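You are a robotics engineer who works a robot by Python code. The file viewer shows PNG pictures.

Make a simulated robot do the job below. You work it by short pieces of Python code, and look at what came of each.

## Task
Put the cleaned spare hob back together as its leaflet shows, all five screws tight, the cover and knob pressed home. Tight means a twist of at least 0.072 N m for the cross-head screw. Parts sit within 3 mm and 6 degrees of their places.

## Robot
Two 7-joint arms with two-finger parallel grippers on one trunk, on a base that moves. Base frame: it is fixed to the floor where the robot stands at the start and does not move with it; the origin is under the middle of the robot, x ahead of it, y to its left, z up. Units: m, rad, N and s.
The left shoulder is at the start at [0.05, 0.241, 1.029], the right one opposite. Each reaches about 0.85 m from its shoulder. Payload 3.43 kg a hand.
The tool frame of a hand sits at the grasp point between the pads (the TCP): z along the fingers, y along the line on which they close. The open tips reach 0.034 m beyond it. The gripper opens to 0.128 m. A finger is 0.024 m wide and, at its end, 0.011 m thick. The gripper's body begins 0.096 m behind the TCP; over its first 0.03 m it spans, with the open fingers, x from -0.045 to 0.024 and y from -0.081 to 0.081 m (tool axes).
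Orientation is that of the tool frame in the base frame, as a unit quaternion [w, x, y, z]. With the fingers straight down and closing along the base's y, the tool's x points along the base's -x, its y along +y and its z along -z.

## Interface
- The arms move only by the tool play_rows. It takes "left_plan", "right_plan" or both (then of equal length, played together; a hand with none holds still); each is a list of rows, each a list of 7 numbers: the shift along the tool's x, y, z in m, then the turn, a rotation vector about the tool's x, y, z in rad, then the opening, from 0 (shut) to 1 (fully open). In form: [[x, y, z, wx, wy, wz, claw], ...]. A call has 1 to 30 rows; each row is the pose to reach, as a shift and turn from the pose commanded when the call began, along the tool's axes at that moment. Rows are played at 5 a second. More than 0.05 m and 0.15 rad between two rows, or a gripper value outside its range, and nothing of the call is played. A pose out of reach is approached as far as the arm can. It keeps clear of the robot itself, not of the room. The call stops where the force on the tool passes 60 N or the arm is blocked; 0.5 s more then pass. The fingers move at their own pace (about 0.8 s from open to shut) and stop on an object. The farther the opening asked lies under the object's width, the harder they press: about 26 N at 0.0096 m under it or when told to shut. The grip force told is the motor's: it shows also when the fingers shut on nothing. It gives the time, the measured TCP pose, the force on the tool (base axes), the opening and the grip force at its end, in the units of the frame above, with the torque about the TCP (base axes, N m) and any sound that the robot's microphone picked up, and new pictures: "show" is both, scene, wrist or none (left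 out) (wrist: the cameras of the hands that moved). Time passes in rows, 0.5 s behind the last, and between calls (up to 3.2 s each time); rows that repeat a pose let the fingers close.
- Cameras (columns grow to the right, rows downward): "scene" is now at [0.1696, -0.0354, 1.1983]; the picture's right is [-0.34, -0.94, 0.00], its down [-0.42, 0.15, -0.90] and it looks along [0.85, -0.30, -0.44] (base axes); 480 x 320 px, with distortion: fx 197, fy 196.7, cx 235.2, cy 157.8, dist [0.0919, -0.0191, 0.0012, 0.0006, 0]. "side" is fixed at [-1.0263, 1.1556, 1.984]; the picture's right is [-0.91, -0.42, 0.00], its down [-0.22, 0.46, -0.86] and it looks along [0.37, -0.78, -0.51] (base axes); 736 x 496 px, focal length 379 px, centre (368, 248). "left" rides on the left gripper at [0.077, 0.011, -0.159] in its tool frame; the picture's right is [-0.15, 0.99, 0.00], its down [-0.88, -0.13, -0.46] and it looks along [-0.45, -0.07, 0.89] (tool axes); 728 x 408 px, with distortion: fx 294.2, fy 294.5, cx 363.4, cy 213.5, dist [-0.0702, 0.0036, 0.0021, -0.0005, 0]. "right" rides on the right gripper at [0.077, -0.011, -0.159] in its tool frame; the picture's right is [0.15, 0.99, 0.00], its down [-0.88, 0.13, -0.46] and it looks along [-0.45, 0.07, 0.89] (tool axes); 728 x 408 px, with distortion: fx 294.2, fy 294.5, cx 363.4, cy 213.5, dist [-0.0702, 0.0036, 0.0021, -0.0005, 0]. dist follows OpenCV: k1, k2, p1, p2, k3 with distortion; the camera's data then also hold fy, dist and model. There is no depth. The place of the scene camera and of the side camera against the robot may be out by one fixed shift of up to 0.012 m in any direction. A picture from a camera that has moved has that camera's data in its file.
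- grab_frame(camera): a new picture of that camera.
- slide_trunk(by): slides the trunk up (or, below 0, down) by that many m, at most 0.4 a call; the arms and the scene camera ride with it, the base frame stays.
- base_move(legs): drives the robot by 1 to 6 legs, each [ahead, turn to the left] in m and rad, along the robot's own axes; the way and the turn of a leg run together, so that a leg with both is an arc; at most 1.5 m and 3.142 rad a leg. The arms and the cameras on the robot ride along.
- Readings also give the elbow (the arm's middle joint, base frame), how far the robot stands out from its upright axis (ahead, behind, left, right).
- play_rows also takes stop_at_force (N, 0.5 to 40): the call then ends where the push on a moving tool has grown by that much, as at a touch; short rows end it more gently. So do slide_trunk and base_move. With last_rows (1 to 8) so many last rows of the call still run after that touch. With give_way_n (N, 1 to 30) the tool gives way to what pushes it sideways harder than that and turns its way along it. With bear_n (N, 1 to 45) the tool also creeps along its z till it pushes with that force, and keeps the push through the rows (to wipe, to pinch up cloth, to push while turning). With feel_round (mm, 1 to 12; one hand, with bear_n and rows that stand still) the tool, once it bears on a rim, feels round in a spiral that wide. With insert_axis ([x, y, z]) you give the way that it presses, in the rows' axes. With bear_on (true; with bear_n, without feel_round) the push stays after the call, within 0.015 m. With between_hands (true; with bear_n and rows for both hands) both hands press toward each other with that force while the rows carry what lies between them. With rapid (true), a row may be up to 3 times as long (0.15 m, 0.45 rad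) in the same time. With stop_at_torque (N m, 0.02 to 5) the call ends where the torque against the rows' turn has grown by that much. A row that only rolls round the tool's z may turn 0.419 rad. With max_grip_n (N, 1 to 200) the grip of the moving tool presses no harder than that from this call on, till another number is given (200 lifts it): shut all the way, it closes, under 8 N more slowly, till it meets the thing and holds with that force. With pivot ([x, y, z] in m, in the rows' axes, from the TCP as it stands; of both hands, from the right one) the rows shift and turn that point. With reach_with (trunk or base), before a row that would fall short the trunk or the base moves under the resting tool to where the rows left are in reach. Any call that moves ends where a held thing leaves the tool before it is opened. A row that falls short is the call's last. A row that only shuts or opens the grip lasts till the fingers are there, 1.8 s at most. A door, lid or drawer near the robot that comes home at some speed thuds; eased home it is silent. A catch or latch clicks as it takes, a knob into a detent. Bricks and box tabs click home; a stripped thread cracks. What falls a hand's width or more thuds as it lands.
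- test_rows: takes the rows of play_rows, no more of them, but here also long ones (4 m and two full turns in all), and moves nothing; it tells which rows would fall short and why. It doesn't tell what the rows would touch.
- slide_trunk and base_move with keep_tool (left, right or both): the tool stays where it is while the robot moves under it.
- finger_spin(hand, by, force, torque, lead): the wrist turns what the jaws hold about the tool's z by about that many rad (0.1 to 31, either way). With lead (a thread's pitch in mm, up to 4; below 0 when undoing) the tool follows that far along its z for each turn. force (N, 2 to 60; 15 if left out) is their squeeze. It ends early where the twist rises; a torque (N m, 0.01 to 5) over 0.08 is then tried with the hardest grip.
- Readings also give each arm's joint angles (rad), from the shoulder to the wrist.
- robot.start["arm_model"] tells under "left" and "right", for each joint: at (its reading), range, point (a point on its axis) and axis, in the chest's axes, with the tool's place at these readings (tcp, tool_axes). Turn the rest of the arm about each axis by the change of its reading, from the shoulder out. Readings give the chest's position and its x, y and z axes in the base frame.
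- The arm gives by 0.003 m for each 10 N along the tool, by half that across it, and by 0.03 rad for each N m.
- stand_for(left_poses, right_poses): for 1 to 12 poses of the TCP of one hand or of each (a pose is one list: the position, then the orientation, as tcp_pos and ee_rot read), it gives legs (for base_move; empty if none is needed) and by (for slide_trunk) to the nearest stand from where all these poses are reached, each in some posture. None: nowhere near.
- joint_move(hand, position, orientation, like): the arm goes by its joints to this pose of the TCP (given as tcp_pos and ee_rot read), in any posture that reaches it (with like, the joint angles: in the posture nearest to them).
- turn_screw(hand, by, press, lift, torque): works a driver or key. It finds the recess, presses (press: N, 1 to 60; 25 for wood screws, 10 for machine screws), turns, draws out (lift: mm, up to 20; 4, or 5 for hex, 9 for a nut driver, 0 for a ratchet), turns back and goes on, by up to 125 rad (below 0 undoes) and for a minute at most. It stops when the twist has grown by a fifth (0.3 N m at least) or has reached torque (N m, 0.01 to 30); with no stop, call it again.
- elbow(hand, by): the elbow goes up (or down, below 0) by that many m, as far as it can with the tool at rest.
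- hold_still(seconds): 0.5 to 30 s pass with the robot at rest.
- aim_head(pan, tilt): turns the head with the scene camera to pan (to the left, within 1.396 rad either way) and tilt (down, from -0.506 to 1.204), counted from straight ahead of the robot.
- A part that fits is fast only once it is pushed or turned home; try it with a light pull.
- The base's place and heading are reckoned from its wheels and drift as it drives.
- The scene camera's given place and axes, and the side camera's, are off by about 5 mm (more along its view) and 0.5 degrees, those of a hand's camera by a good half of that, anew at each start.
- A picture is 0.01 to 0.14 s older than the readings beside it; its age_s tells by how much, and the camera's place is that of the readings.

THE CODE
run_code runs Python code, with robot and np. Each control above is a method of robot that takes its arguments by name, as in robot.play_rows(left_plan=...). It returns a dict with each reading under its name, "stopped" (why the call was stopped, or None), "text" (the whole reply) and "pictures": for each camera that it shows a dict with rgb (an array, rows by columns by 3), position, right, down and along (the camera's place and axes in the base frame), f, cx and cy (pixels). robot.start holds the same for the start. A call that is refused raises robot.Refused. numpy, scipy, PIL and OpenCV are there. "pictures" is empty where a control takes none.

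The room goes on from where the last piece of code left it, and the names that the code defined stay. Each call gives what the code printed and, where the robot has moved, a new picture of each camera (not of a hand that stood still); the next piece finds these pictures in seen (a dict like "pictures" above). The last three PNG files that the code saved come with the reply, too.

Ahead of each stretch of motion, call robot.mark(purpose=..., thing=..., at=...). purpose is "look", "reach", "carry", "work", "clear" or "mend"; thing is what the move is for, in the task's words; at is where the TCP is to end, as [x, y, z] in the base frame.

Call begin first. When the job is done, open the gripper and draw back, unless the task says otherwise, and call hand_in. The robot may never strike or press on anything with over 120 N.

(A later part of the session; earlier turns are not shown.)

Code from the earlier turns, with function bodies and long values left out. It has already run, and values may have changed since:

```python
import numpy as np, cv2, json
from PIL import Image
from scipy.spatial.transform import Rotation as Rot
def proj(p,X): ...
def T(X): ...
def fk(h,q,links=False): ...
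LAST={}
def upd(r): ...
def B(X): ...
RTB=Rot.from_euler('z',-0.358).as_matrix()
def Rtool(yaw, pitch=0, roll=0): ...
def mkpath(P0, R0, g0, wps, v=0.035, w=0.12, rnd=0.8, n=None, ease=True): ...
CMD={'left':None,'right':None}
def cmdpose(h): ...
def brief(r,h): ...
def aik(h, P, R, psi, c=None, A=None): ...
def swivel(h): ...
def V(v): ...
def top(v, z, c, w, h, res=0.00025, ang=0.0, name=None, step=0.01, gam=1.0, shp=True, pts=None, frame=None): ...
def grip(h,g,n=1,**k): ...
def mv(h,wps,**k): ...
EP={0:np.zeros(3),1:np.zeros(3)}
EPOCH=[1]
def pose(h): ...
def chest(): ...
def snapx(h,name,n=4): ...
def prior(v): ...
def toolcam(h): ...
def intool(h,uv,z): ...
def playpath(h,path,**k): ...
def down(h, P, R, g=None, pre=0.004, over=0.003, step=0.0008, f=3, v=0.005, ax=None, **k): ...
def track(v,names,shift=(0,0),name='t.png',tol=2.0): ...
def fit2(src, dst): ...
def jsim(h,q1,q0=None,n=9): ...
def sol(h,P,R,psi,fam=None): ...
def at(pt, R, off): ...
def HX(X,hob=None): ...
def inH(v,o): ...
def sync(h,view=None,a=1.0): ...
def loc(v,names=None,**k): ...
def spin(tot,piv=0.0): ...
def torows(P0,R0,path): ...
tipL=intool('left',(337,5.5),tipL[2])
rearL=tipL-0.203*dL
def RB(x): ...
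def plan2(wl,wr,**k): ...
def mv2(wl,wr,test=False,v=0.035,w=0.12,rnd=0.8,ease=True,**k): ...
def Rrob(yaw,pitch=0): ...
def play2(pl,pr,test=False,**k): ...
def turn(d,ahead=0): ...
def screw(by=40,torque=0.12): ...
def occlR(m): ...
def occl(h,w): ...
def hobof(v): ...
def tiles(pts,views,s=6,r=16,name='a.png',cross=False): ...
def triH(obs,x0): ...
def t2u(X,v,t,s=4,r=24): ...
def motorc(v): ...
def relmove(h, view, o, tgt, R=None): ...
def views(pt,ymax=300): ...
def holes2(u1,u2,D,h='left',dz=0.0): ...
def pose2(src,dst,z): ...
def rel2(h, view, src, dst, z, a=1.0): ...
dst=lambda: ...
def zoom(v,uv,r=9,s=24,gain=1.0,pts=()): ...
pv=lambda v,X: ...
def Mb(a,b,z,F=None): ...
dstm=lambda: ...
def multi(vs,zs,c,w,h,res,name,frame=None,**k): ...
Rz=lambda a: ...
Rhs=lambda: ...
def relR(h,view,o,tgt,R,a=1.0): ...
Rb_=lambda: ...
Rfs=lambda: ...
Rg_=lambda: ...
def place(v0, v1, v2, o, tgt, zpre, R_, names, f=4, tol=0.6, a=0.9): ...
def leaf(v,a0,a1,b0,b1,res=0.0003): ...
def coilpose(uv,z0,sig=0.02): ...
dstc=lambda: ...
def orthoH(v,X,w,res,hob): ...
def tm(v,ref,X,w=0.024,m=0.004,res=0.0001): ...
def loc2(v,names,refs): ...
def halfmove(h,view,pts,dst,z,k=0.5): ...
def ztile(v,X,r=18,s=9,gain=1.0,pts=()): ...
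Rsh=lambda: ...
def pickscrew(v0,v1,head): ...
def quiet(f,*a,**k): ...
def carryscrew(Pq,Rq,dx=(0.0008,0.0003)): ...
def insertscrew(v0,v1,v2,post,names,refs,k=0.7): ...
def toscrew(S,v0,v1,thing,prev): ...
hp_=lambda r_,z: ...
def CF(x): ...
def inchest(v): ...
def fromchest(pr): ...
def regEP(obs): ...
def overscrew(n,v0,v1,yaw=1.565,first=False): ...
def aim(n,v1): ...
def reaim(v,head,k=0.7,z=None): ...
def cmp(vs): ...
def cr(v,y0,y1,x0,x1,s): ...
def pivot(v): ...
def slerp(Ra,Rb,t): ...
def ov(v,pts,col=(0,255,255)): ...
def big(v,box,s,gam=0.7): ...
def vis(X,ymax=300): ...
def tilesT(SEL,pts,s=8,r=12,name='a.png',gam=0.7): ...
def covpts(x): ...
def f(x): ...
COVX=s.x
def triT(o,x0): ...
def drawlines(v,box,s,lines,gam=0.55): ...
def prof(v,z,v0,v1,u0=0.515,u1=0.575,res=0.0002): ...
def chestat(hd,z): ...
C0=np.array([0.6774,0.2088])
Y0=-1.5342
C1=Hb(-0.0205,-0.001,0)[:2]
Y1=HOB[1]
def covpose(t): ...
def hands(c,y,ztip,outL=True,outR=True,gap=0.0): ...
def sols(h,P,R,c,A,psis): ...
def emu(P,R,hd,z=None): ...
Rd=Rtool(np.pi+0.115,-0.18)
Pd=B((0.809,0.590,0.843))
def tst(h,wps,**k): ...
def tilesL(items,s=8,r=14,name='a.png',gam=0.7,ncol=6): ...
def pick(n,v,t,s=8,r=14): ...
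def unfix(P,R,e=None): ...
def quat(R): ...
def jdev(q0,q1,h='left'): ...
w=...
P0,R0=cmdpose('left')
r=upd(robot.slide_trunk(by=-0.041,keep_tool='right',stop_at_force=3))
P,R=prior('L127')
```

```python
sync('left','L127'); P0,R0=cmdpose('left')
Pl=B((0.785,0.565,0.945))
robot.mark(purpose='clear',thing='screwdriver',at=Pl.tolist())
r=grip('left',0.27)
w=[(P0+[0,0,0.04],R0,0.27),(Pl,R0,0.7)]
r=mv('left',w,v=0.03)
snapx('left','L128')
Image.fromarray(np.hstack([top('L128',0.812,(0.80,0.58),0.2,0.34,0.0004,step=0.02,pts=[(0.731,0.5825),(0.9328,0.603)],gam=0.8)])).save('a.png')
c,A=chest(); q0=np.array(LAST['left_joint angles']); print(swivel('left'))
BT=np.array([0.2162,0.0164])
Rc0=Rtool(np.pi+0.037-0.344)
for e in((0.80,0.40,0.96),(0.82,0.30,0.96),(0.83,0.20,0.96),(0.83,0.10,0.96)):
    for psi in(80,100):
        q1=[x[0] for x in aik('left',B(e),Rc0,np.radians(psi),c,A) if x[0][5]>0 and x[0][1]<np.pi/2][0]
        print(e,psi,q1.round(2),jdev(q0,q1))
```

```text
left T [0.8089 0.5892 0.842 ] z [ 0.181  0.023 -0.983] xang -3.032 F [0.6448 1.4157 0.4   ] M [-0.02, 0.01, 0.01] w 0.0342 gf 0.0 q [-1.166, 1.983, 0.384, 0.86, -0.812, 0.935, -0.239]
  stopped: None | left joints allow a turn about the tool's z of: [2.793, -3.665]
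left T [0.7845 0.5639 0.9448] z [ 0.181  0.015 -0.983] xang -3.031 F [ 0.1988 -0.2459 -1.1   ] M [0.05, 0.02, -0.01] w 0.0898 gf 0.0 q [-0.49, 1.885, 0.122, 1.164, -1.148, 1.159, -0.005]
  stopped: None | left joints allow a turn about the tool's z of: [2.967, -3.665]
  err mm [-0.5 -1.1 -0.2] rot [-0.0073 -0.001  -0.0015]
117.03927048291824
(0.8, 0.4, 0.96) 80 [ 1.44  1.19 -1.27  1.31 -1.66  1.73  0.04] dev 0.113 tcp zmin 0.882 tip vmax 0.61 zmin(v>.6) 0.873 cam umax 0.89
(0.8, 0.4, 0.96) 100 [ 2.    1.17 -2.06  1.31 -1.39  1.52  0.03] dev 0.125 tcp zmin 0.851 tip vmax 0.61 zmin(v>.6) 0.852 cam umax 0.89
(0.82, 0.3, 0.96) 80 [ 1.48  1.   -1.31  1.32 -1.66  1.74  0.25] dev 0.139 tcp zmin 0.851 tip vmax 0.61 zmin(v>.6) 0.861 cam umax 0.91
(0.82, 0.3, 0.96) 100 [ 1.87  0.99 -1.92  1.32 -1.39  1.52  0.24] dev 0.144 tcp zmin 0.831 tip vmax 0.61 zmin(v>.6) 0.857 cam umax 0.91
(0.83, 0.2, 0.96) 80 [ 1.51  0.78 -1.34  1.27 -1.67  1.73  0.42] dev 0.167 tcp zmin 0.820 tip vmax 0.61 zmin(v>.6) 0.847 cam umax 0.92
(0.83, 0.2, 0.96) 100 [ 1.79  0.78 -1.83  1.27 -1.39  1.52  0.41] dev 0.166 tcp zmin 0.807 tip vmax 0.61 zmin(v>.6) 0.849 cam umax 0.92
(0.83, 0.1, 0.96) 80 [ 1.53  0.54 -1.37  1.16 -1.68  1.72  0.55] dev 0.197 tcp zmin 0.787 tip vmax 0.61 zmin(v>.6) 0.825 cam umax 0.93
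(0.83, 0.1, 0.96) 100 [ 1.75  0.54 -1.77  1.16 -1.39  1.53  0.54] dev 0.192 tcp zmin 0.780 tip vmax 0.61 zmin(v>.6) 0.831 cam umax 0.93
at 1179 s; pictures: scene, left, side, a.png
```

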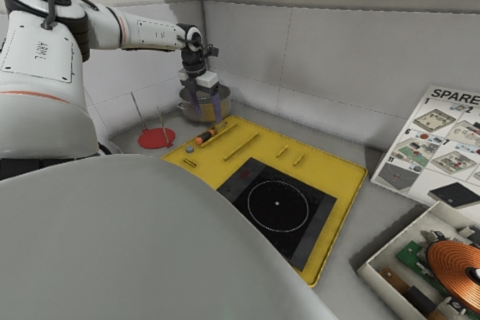

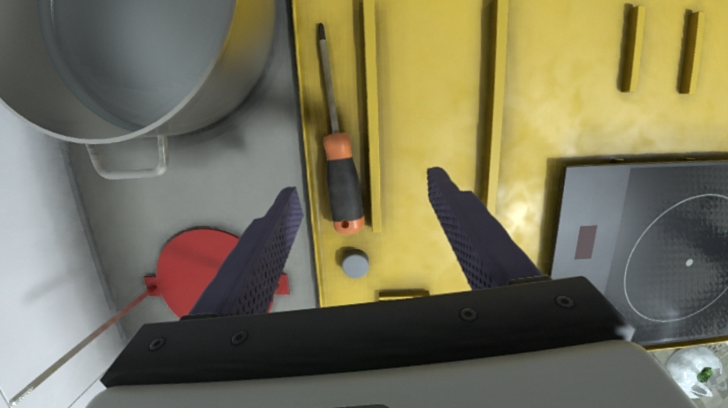

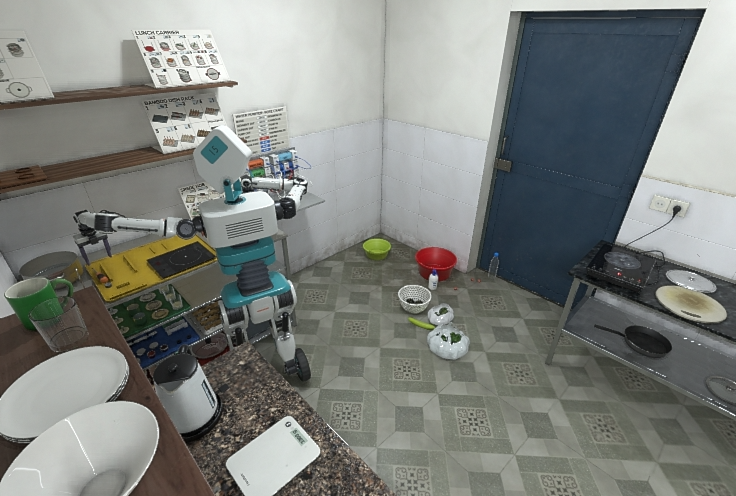

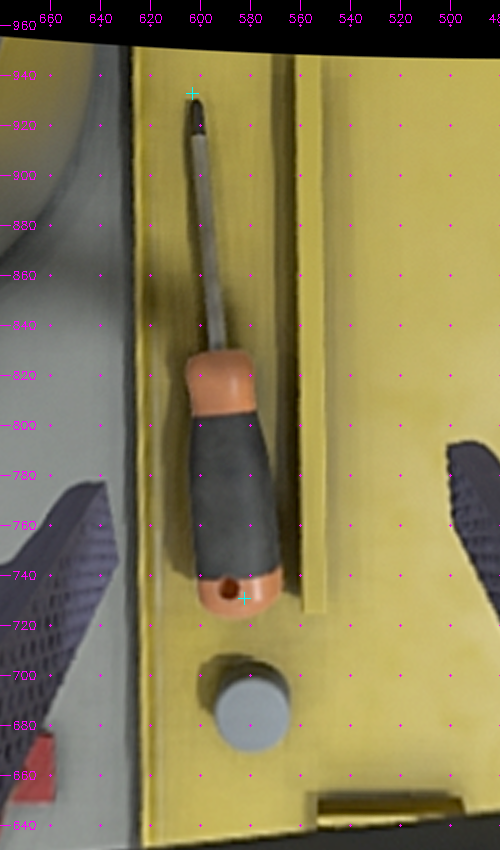

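```python
for e in((0.78,0.50,0.98),(0.78,0.45,0.99),(0.78,0.40,1.0),(0.76,0.45,0.99),(0.76,0.40,1.0),(0.76,0.35,1.01)):
    for psi in(70,80,90):
        s=[x[0] for x in aik('left',B(e),Rc0,np.radians(psi),c,A) if x[0][5]>0 and 0.3<x[0][0]]
        for q1 in s: print(e,psi,q1.round(2),jdev(q0,q1))
```

```text
(0.78, 0.5, 0.98) 70 [ 1.24  1.27 -0.9   1.16 -1.81  1.85 -0.24] dev 0.093 tcp zmin 0.921 tip vmax 0.62 zmin(v>.6) 0.882 cam umax 0.87
(0.78, 0.5, 0.98) 80 [ 1.55  1.32 -1.35  1.16 -1.66  1.76 -0.23] dev 0.100 tcp zmin 0.910 tip vmax 0.62 zmin(v>.6) 0.871 cam umax 0.87
(0.78, 0.5, 0.98) 90 [ 1.93  1.31 -1.86  1.16 -1.51  1.66 -0.23] dev 0.110 tcp zmin 0.890 tip vmax 0.63 zmin(v>.6) 0.855 cam umax 0.87
(0.78, 0.45, 0.99) 70 [ 1.26  1.25 -0.91  1.29 -1.77  1.89 -0.08] dev 0.093 tcp zmin 0.919 tip vmax 0.60 zmin(v>.6) 0.897 cam umax 0.87
(0.78, 0.45, 0.99) 80 [ 1.58  1.29 -1.36  1.29 -1.63  1.78 -0.07] dev 0.100 tcp zmin 0.909 tip vmax 0.61 zmin(v>.6) 0.883 cam umax 0.87
(0.78, 0.45, 0.99) 90 [ 1.96  1.29 -1.86  1.29 -1.49  1.67 -0.07] dev 0.109 tcp zmin 0.891 tip vmax 0.62 zmin(v>.6) 0.869 cam umax 0.87
(0.78, 0.4, 1.0) 70 [ 1.31  1.2  -0.96  1.39 -1.74  1.91  0.07] dev 0.098 tcp zmin 0.914 tip vmax 0.59 zmin(v>.6) 9.000 cam umax 0.87
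(0.78, 0.4, 1.0) 80 [ 1.61  1.25 -1.37  1.39 -1.6   1.8   0.08] dev 0.102 tcp zmin 0.905 tip vmax 0.60 zmin(v>.6) 0.895 cam umax 0.87
(0.78, 0.4, 1.0) 90 [ 1.95  1.24 -1.83  1.39 -1.47  1.69  0.07] dev 0.109 tcp zmin 0.890 tip vmax 0.61 zmin(v>.6) 0.884 cam umax 0.87
(0.76, 0.45, 0.99) 70 [ 1.14  1.3  -0.79  1.4  -1.75  1.9  -0.05] dev 0.078 tcp zmin 0.930 tip vmax 0.59 zmin(v>.6) 9.000 cam umax 0.85
(0.76, 0.45, 0.99) 80 [ 1.55  1.36 -1.33  1.4  -1.61  1.79 -0.03] dev 0.087 tcp zmin 0.921 tip vmax 0.60 zmin(v>.6) 0.902 cam umax 0.85
(0.76, 0.45, 0.99) 90 [ 2.07  1.35 -1.97  1.4  -1.48  1.67 -0.03] dev 0.099 tcp zmin 0.899 tip vmax 0.61 zmin(v>.6) 0.880 cam umax 0.85
(0.76, 0.4, 1.0) 70 [ 1.22  1.26 -0.87  1.49 -1.72  1.93  0.11] dev 0.084 tcp zmin 0.924 tip vmax 0.59 zmin(v>.6) 9.000 cam umax 0.85
(0.76, 0.4, 1.0) 80 [ 1.59  1.31 -1.35  1.49 -1.59  1.81  0.12] dev 0.090 tcp zmin 0.916 tip vmax 0.59 zmin(v>.6) 9.000 cam umax 0.85
(0.76, 0.4, 1.0) 90 [ 2.03  1.3  -1.91  1.49 -1.46  1.69  0.11] dev 0.099 tcp zmin 0.898 tip vmax 0.60 zmin(v>.6) 0.893 cam umax 0.85
(0.76, 0.35, 1.01) 70 [ 1.31  1.19 -0.94  1.55 -1.68  1.95  0.25] dev 0.092 tcp zmin 0.915 tip vmax 0.58 zmin(v>.6) 9.000 cam umax 0.85
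(0.76, 0.35, 1.01) 80 [ 1.62  1.23 -1.36  1.55 -1.56  1.83  0.26] dev 0.095 tcp zmin 0.909 tip vmax 0.59 zmin(v>.6) 9.000 cam umax 0.85
(0.76, 0.35, 1.01) 90 [ 1.99  1.23 -1.84  1.55 -1.44  1.7   0.25] dev 0.101 tcp zmin 0.895 tip vmax 0.60 zmin(v>.6) 9.000 cam umax 0.86
at 1179 s; pictures: none, as the robot has not moved
```

```python
Pe=B((0.76,0.43,0.995)); q1=[x[0] for x in aik('left',Pe,Rc0,np.radians(77),c,A) if x[0][5]>0 and 0.3<x[0][0]][0]; print(q1.round(2))
lo=9
for t in np.linspace(0,1,9):
    P,R,pts,_=fk('left',q0+(q1-q0)*t,True); P=c+A@P; R=A@R; f1,f2=T(P+R@np.array([0,0.056,0.0374])),T(P+R@np.array([0,-0.056,0.0374])); lo=min(lo,f1[2],f2[2]); print('  ',T(P).round(3),f1.round(3),f2.round(3),'wrist',T(c+A@pts[5]).round(2))
assert lo>0.865
robot.mark(purpose='reach',thing='cover',at=B((0.809,0.214,0.855)).tolist())
Pu,Ru=unfix(Pe,Rc0)
r=upd(robot.joint_move(hand='left',position=[float(x) for x in Pu],orientation=quat(Ru),like=[float(x) for x in q1])); CMD['left']=None; brief(r,'left'); print(r['t'],swivel('left'))
snapx('left','L129')
```

```text
[ 1.43  1.33 -1.17  1.44 -1.64  1.83  0.03]
   [0.784 0.566 0.945] [0.797 0.511 0.908] [0.785 0.622 0.908] wrist [0.74 0.56 1.18]
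   [0.754 0.58  0.947] [0.768 0.524 0.911] [0.752 0.635 0.908] wrist [0.72 0.58 1.18]
   [0.732 0.579 0.94 ] [0.744 0.522 0.906] [0.728 0.632 0.899] wrist [0.7  0.59 1.17]
   [0.719 0.565 0.93 ] [0.728 0.506 0.899] [0.716 0.617 0.888] wrist [0.7  0.59 1.16]
   [0.716 0.541 0.924] [0.721 0.481 0.894] [0.714 0.592 0.88 ] wrist [0.71 0.57 1.16]
   [0.721 0.512 0.925] [0.721 0.451 0.896] [0.722 0.562 0.88 ] wrist [0.72 0.55 1.16]
   [0.732 0.481 0.937] [0.726 0.421 0.907] [0.738 0.531 0.892] wrist [0.74 0.51 1.17]
   [0.746 0.453 0.96 ] [0.734 0.395 0.927] [0.757 0.504 0.918] wrist [0.75 0.47 1.19]
   [0.76  0.43  0.995] [0.743 0.377 0.958] [0.777 0.483 0.958] wrist [0.76 0.43 1.23]
left T [0.7618 0.4296 0.9941] z [ 0.002  0.002 -1.   ] xang 2.833 F [1.1003 0.1981 0.3   ] M [0.0, 0.0, 0.01] w 0.0898 gf 0.1 q [1.384, 1.325, -1.105, 1.435, -1.66, 1.847, 0.023]
1182.5 75.77645174770045
at 1183 s; pictures: scene, left, side
```

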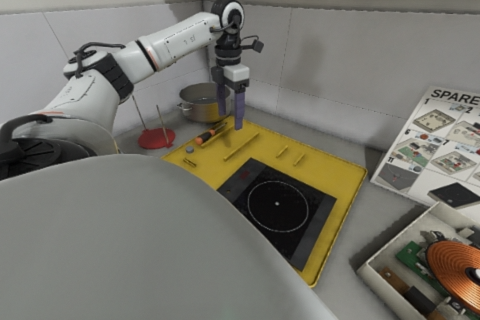

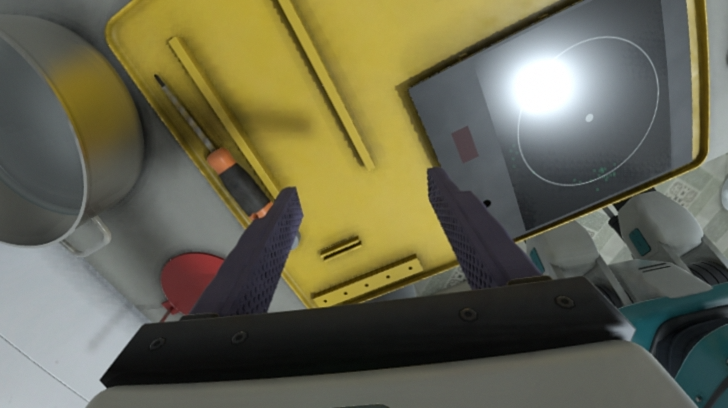

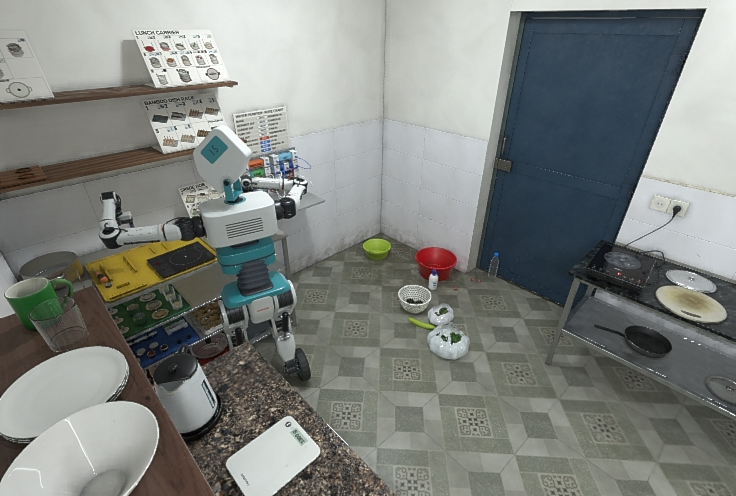

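```python
def hands(c,y,ztop,gap=0.0,dl=0.0,dr=0.0):
    # TCP poses for the finger sides on the long edges; ztop = fingertip height
    b=np.array([-np.sin(y),np.cos(y)]); R_=Rtool(y+1.5*np.pi)
    return (B((*(c+b*(0.132+gap)),ztop+dl+0.0374)),R_),(B((*(c-b*(0.132+gap)),ztop+dr+0.0374)),R_)
def test2(seq,show=True):
    # seq: list of ((Pl,Rl),(Pr,Rr)) in the current frame
    rl=torows(*cmdpose('left'),[(*a,0.7) for a,b in seq]); rr=torows(*cmdpose('right'),[(*b,0.7) for a,b in seq])
    t=robot.test_rows(left_plan=rl,right_plan=rr); print('   ',len(seq),t['text'][:700]); return t
def E2(pr,hd): return tuple(emu(*x,hd) for x in pr)
sync('left','L129'); sync('right')
H2=-0.28
for h1 in(0.05,0.12,0.19):
    g0=hands(C0,Y0,0.812,dl=0.004); pre=hands(C0,Y0,0.88,gap=0.01); up=hands(C0,Y0,0.895)
    seq=[E2(pre,h1),E2(g0,h1),E2(up,h1)]
    for t in np.linspace(0.1,1,10): seq.append(E2(hands(*covpose(t),0.895),h1+(H2-h1)*t))
    seq.append(E2(hands(C1,Y1,0.856),H2))
    print(h1); test2(seq)
```

```text
0.05
    14 every row is in reach
0.12
    14 every row is in reach
0.19
    14 every row is in reach
at 1183 s; pictures: scene, side
```

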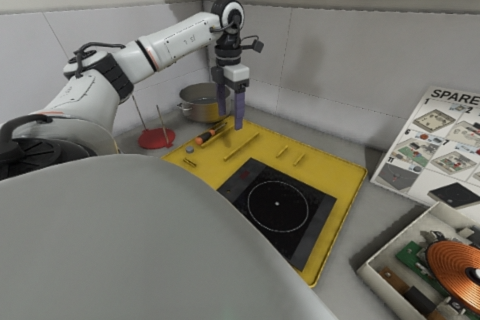

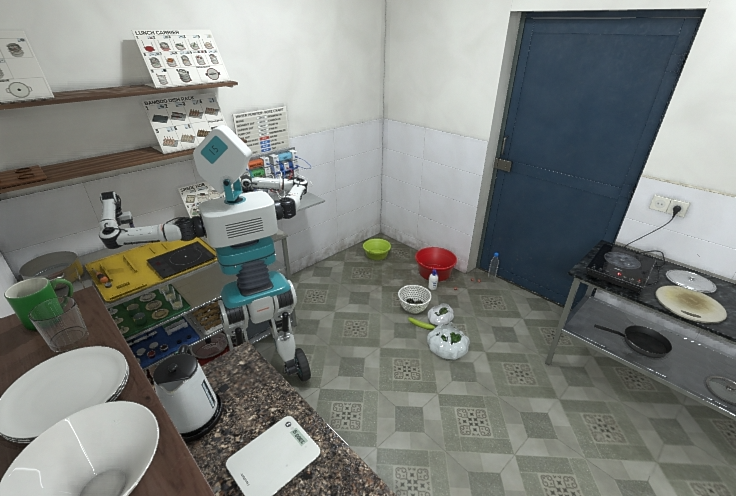

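```python
r=upd(robot.base_move(legs=[[0,0.365]],keep_tool='left')); e=EPOCH[0]+1; EP[e]=EP[e-1].copy(); EPOCH[0]=e; CMD['left']=CMD['right']=None
brief(r,'left'); brief(r,'right'); print('base',T([*r['robot x, y, heading'][:2],0]),r['robot x, y, heading'][2]+0.358,r['chest position'])
snapx('left','L130'); snapx('right','R48')
tilesL([('dot','L130'),('FL','L130'),('BR','L130'),('dot','R48'),('hole','R48'),('hF','R48')],r=20)
```

```text
left T [0.7622 0.4259 0.9946] z [ 0.002 -0.004 -1.   ] xang 2.827 F [ 0.4211 -0.2695 -0.4   ] M [-0.04, 0.04, 0.03] w 0.0898 gf 0.0 q [1.522, 0.635, -1.182, 0.976, -1.812, 1.841, -0.129]
right T [ 0.6324 -0.0643  0.9667] z [-0.006  0.001 -1.   ] xang -3.099 F [-0.1523 -0.1637 -1.2   ] M [-0.01, 0.0, -0.03] w 0.0895 gf 0.1 q [1.529, 0.635, -1.381, 1.936, -1.534, 1.738, 1.374]
base [0.2126 0.0191 0.    ] 0.11099999999999999 [0.2039, -0.0576, 1.1609]
at 1187 s; pictures: scene, right, left, side, a.png
```

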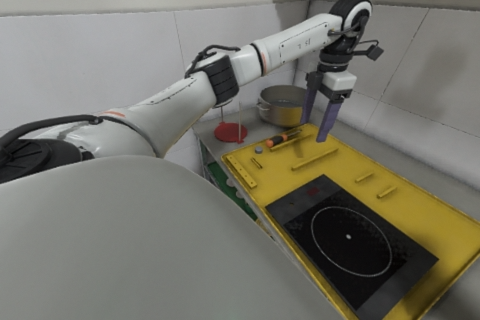

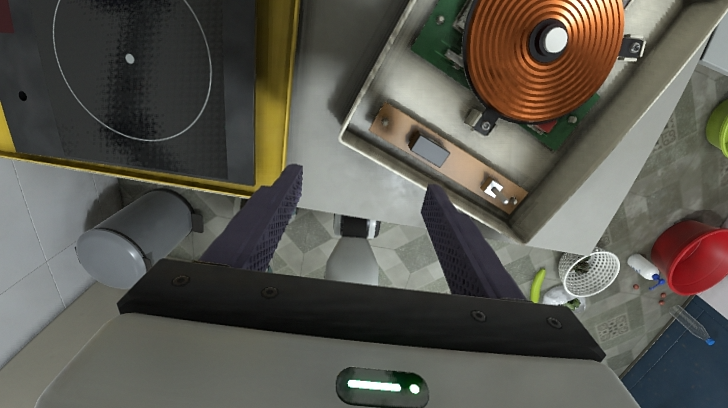

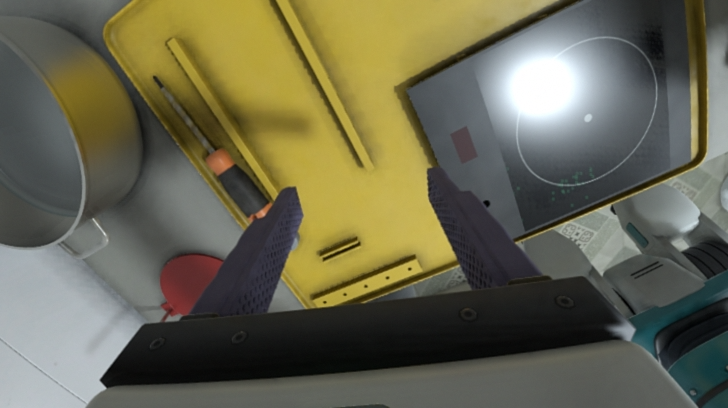

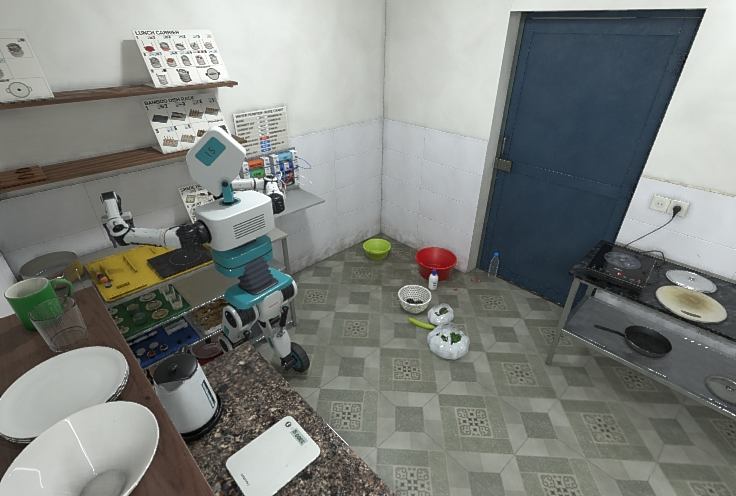

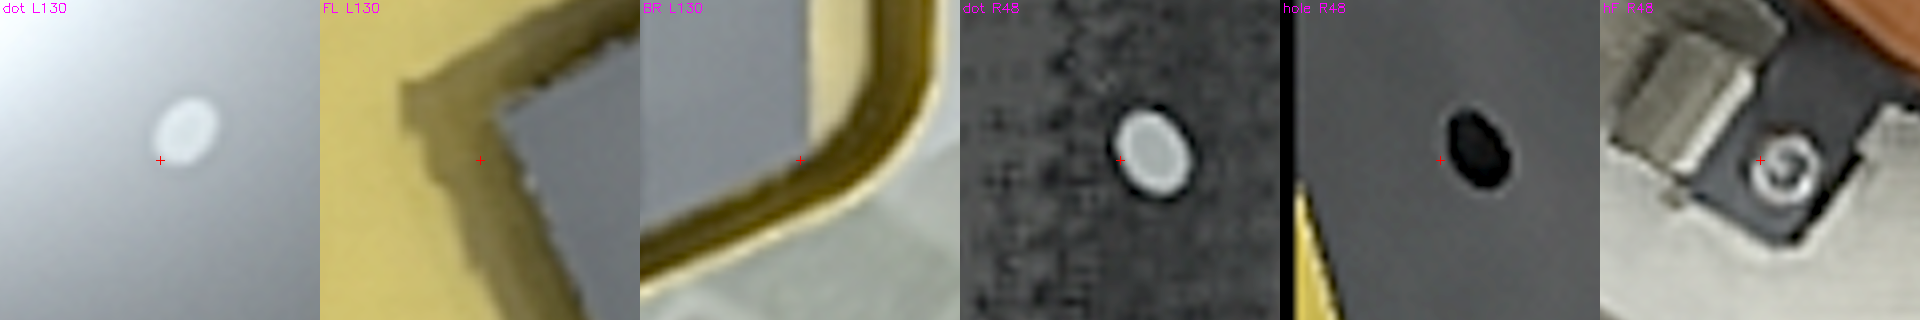

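```python
regEP([pick('dot','L130',(186,131),r=20),pick('FL','L130',(176,113),r=20),pick('BR','L130',(168,152),r=20),pick('dot','R48',(193,153),r=20),pick('hole','R48',(198,149),r=20),pick('hF','R48',(186,168),r=20)])
BT=T(chest()[0])[:2]-0.0035*np.array([np.cos(.11),np.sin(.11)])
TILT=0.025
def hands(c,y,ztip,gap=0.0,dl=0.0,dr=0.0):
    # finger sides on the long edges; ztip = height of the fingertips' inner corner
    b=np.array([-np.sin(y),np.cos(y)]); RL_=Rtool(y+1.5*np.pi,TILT); RR_=Rtool(y+1.5*np.pi,-TILT)
    return (at(np.r_[c+b*(0.12+gap),ztip+dl],RL_,EL),RL_),(at(np.r_[c-b*(0.12+gap),ztip+dr],RR_,ER),RR_)
EL=np.array([-0.012,0,0.0374]); ER=np.array([0.012,0,0.0374])
sync('left','L130'); sync('right','R48')
(Pl,Rl),(Pr,Rr)=hands(C0,Y0,0.830,gap=0.005,dl=0.005)
print(T(Pl),(RTB.T@Rl)[:,2],T(Pr),(RTB.T@Rr)[:,2])
wl=[(Pl+[0,0,0.045]+B((0,0.02,0))-B((0,0,0)),Rl,0.7),(Pl,Rl,0.7)]; wr=[(Pr+[0,0,0.045]+B((0,-0.02,0))-B((0,0,0)),Rr,0.7),(Pr,Rr,0.7)]
robot.mark(purpose='reach',thing='cover',at=Pl.tolist())
r=mv2(wl,wr,v=0.03)
snapx('left','L131'); snapx('right','R49'); print(swivel('left'),swivel('right'),r['chest position'])
for v,E in(('L131',EL),('R49',ER)):
    P,R=prior(v); print(v,[T(P+R@(E+[0,y,0])).round(4) for y in(-0.05,0.05)])
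m,_=covpts(COVX)
edgeF=[m['FL']+(m['BL']-m['FL'])*t for t in np.linspace(0,1,11)]; edgeN=[m['FR']+(m['BR']-m['FR'])*t for t in np.linspace(0,1,11)]
Image.fromarray(np.vstack([top('L131',0.8228,(0.797,0.213),0.32,0.06,0.00022,pts=edgeF,gam=0.7),top('R49',0.8171,(0.557,0.205),0.32,0.06,0.00022,pts=edgeN,gam=0.7),top('R49',0.812,(0.557,0.205),0.32,0.06,0.00022,gam=0.7)])).save('a.png')
```

```text
EP [0.0004 0.0012 0.0106] [[-0.1, 0.7], [1.1, 1.1], [1.3, -0.6], [-0.5, -0.5], [-2.5, -0.7], [0.4, 0.5]]
[0.8152 0.2138 0.8721] [-0.025  -0.0009 -0.9997] [0.5396 0.2038 0.8671] [ 0.025   0.0009 -0.9997]
left T [0.8145 0.2151 0.872 ] z [-0.024 -0.003 -1.   ] xang -3.107 F [-0.3154  0.8429  0.5   ] M [-0.03, -0.02, 0.01] w 0.0898 gf 0.0 q [1.388, 0.093, -1.269, 0.627, -1.895, 1.607, 0.421]
  stopped: None | left joints allow a turn about the tool's z of: [3.316, -2.618] / right joints allow a turn about the tool's z of: [1.222, -4.712]
right T [0.5384 0.2029 0.8669] z [ 0.027 -0.001 -1.   ] xang -3.105 F [ 0.2574 -0.1172  0.5   ] M [0.0, 0.02, -0.03] w 0.0895 gf 0.0 q [1.403, -0.211, -1.597, 1.431, -1.758, 1.562, 1.73]
  stopped: None | left joints allow a turn about the tool's z of: [3.316, -2.618] / right joints allow a turn about the tool's z of: [1.222, -4.712]
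71.36649225529825 83.50469554219393 [0.2039, -0.0578, 1.1609]
L131 [array([0.7999, 0.2641, 0.8353]), array([0.8036, 0.1642, 0.8355])]
R49 [array([0.5498, 0.2529, 0.83  ]), array([0.5534, 0.153 , 0.8302])]
at 1190 s; pictures: scene, right, left, side, a.png
```

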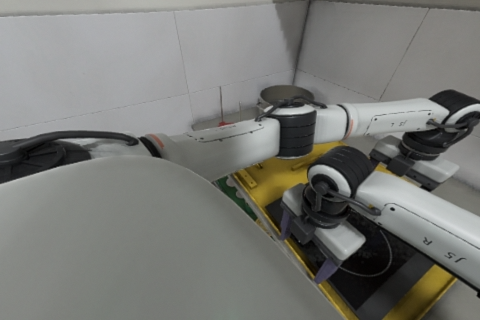

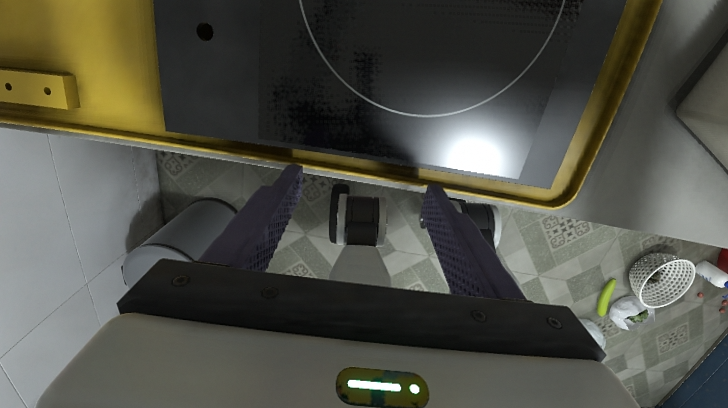

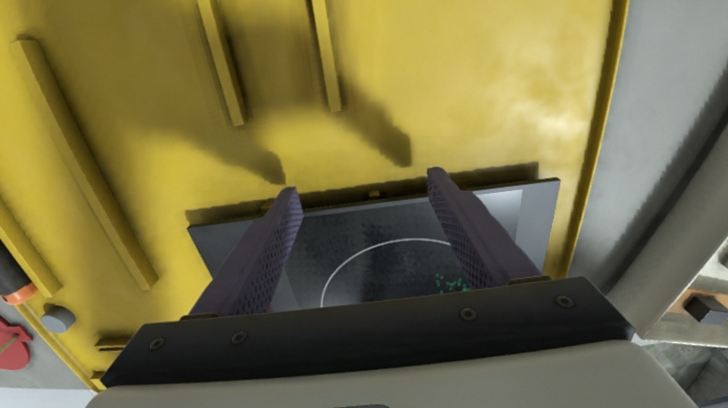

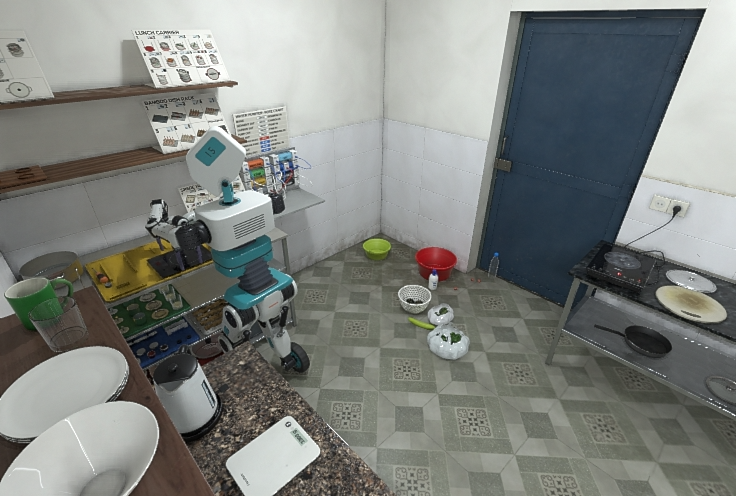

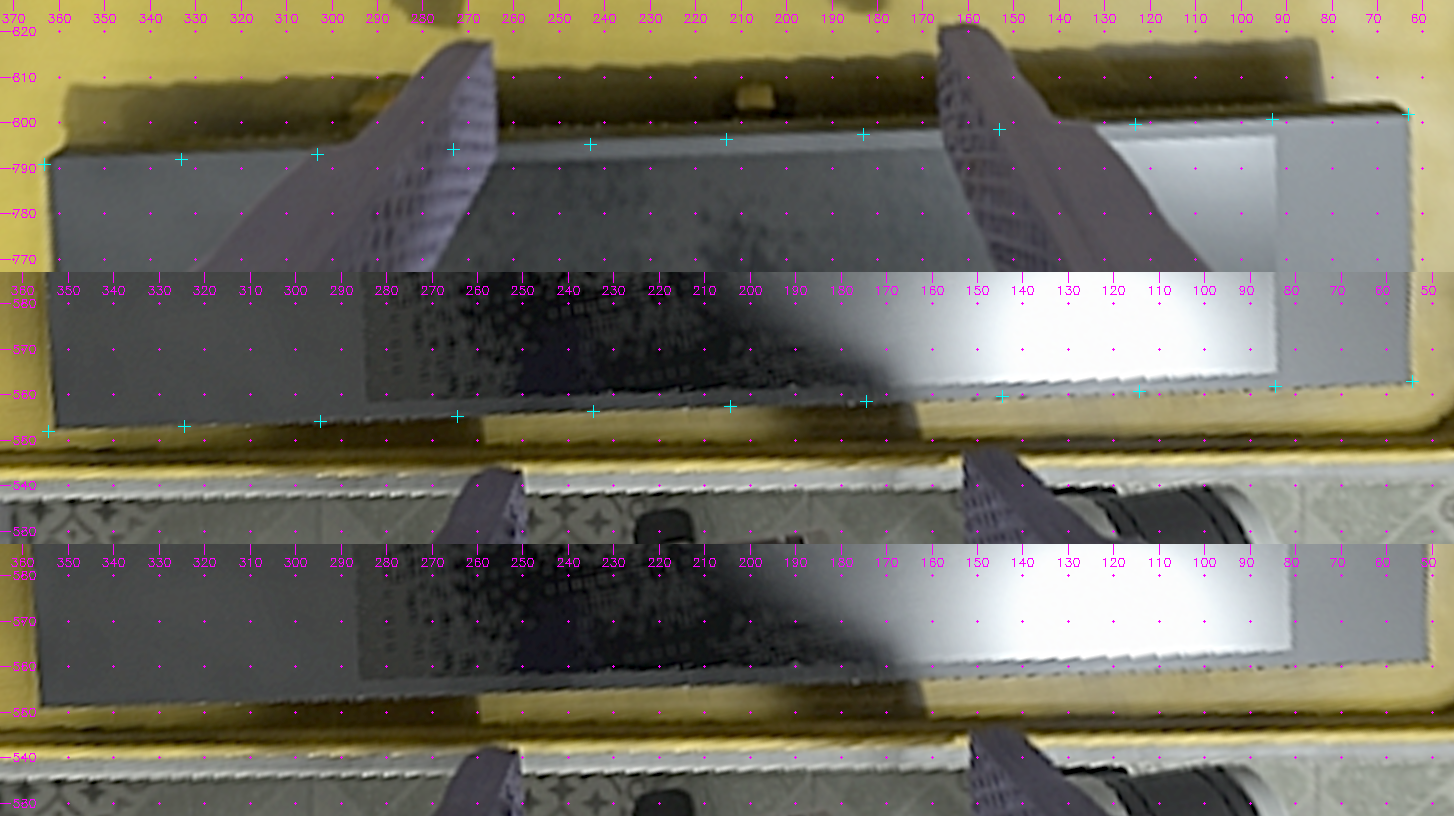

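```python
sync('left','L131'); sync('right','R49')
C0=np.array([0.6780,0.2083]); Y0=-1.5365
(Pl,Rl),(Pr,Rr)=hands(C0,Y0,0.815,gap=0.003,dl=0.004)
pl=mkpath(*cmdpose('left'),0.7,[(Pl,Rl,0.7)],n=4,ease=False); pr=mkpath(*cmdpose('right'),0.7,[(Pr,Rr,0.7)],n=4,ease=False)
for i in range(7):
    pl.append((Pl-[0,0,min(0.003,0.0007*(i+1))],Rl,0.7)); pr.append((Pr-[0,0,0.0007*(i+1)],Rr,0.7))
r=play2(pl,pr,stop_at_force=2)
snapx('left','L132'); snapx('right','R50')
def ftips(vl,vr):
    for v,E in((vl,EL),(vr,ER)):
        P,R=prior(v); print(v,[T(P+R@(E+[0,y,0])).round(4).tolist() for y in(-0.05,0.05)],(RTB.T@R)[:,2].round(3))
ftips('L132','R50')
Image.fromarray(np.vstack([top('L132',0.8228,(0.797,0.213),0.32,0.06,0.00022,pts=edgeF,gam=0.7),top('R50',0.8171,(0.557,0.205),0.32,0.06,0.00022,pts=edgeN,gam=0.7)])).save('a.png')
```

```text
left T [0.8143 0.2135 0.8537] z [-0.024 -0.005 -1.   ] xang -3.107 F [0.3746 0.1402 0.2   ] M [0.0, 0.02, -0.02] w 0.0898 gf 0.0 q [1.363, 0.077, -1.278, 0.597, -1.902, 1.573, 0.408]
  stopped: stopped in row 11 (right hand): the force on the tool changed by as much as was asked; the commanded pose now lies on the row's line, as far along as the tool got | left joints allow a turn about the tool's z of: [3.316, -2.618] / right joints allow a turn about the tool's z of: [1.396, -4.712] / stopped in row 11 (right hand): the force on the tool changed by as much as was asked; the commanded pose now lies on the row's line, as far along as the tool got
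right T [0.5418 0.2055 0.8482] z [ 0.027 -0.001 -1.   ] xang -3.107 F [ 0.1516 -0.6907  0.2   ] M [-0.01, -0.01, -0.01] w 0.0895 gf 0.1 q [1.375, -0.22, -1.627, 1.396, -1.78, 1.531, 1.71]
  stopped: stopped in row 11 (right hand): the force on the tool changed by as much as was asked; the commanded pose now lies on the row's line, as far along as the tool got | left joints allow a turn about the tool's z of: [3.316, -2.618] / right joints allow a turn about the tool's z of: [1.396, -4.712] / stopped in row 11 (right hand): the force on the tool changed by as much as was asked; the commanded pose now lies on the row's line, as far along as the tool got
L132 [[0.7994, 0.2625, 0.8166], [0.803, 0.1626, 0.8169]] [-0.024 -0.004 -1.   ]
R50 [[0.553, 0.2557, 0.8112], [0.5567, 0.1558, 0.8114]] [ 0.025 -0.001 -1.   ]
at 1192 s; pictures: scene, right, left, side, a.png
```

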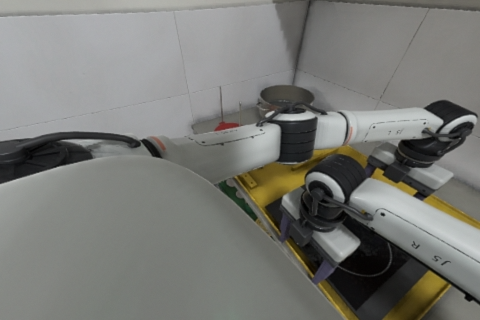

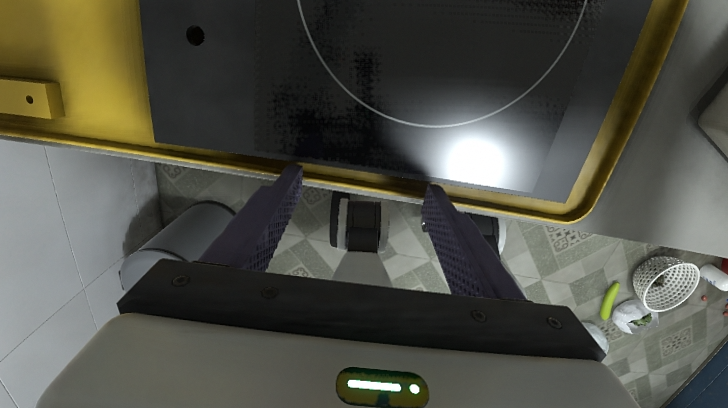

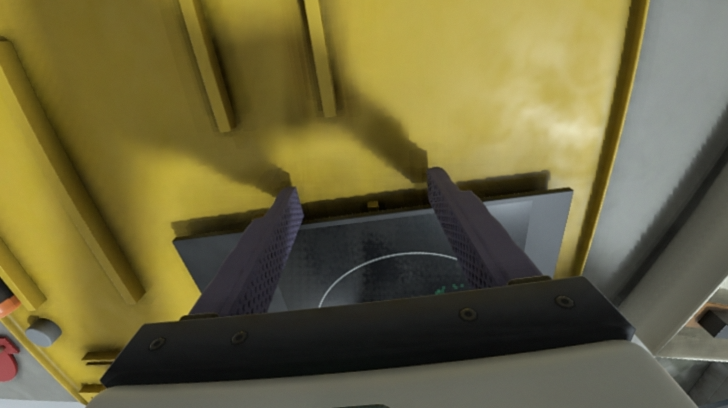

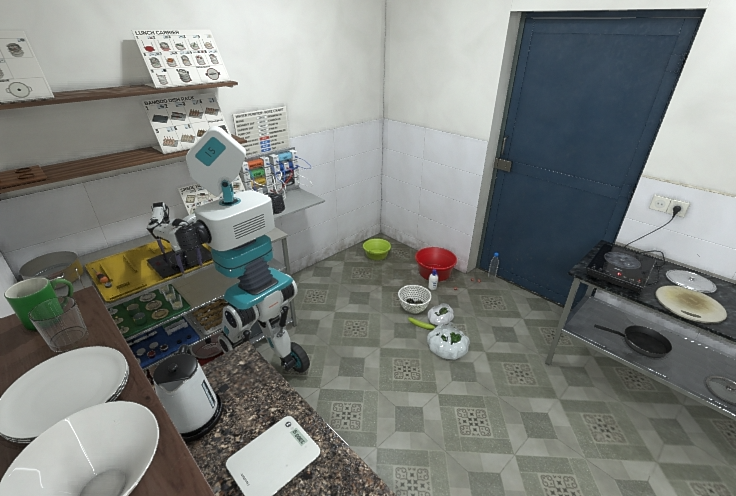

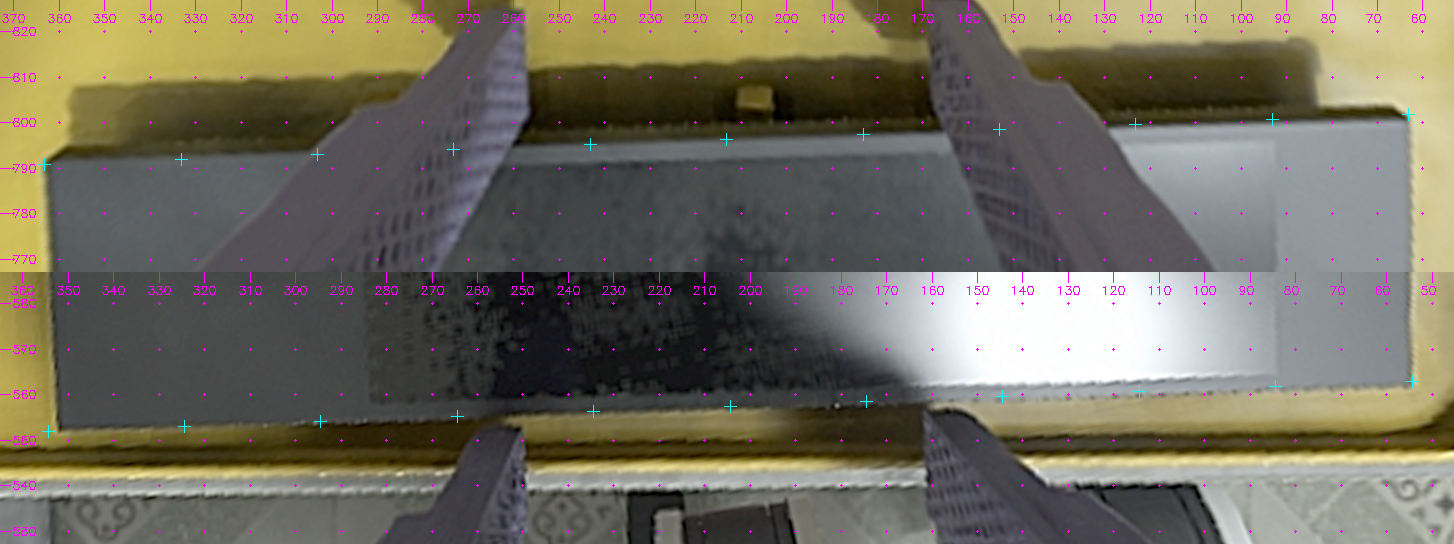

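```python
RC={'left':Rl.copy(),'right':Rr.copy()}
def mid():
    Pl_,Rl_=pose('left'); Pr_,Rr_=pose('right'); return (Pl_+Rl_@EL+Pr_+Rr_@ER)/2
def both(moves,bear=18,test=False,**k):
    # moves: list of (shift in base axes, rotation matrix in base axes) of the point between the fingertips
    rows={h:[[float(x) for x in np.r_[RC[h].T@d,RC[h].T@Rot.from_matrix(D).as_rotvec(),0.7]] for d,D in moves] for h in RC}
    piv=[float(x) for x in RC['right'].T@(mid()-pose('right')[0])]
    if test:
        t=robot.test_rows(left_plan=rows['left'],right_plan=rows['right'],pivot=piv); print(t['text'][:600]); return t
    kk=dict(between_hands=True,bear_n=bear) if bear else {}
    t0=LAST['t']; r=upd(robot.play_rows(left_plan=rows['left'],right_plan=rows['right'],pivot=piv,**kk,**k)); CMD['left']=CMD['right']=None
    if not r['stopped']:
        for h in RC: RC[h]=moves[-1][1]@RC[h]
    brief(r,'left'); brief(r,'right'); print('dt',round(r['t']-t0,1),'mid',T(mid()),'sumF',RTB.T@(np.array(r['left_ft_force'])+r['right_ft_force'])); return r
I3=np.eye(3); Z3=np.zeros(3)
robot.mark(purpose='reach',thing='cover',at=pose('left')[0].tolist())
r=both([(Z3,I3)]*6)
snapx('left','L133'); snapx('right','R51'); ftips('L133','R51')
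Image.fromarray(np.vstack([top('L133',0.8228,(0.797,0.213),0.32,0.06,0.00022,pts=edgeF,gam=0.7),top('R51',0.8171,(0.557,0.205),0.32,0.06,0.00022,pts=edgeN,gam=0.7)])).save('a.png')
```

```text
left T [0.8084 0.2121 0.8549] z [ 0.01  0.   -1.  ] xang -3.105 F [17.5563  0.162   1.7   ] M [-0.16, -0.58, -0.01] w 0.0898 gf 0.0 q [1.342, 0.15, -1.278, 0.757, -1.915, 1.569, 0.49]
  stopped: None | left joints allow a turn about the tool's z of: [3.491, -2.618] / right joints allow a turn about the tool's z of: [1.396, -4.538]
right T [0.5449 0.2058 0.8484] z [-0.004 -0.003 -1.   ] xang -3.105 F [-16.7975  -2.7609   1.3   ] M [0.1, 0.46, -0.28] w 0.0889 gf 0.3 q [1.374, -0.222, -1.616, 1.361, -1.754, 1.531, 1.674]
  stopped: None | left joints allow a turn about the tool's z of: [3.491, -2.618] / right joints allow a turn about the tool's z of: [1.396, -4.538]
dt 1.3 mid [0.6768 0.2089 0.8142] sumF [ 0.7588 -2.5989  3.    ]
L133 [[0.7955, 0.2621, 0.818], [0.7993, 0.1621, 0.8182]] [ 0.009 -0.002 -1.   ]
R51 [[0.5554, 0.2564, 0.8118], [0.5591, 0.1564, 0.812]] [-0.003 -0.002 -1.   ]
at 1194 s; pictures: scene, right, left, side, a.png
```

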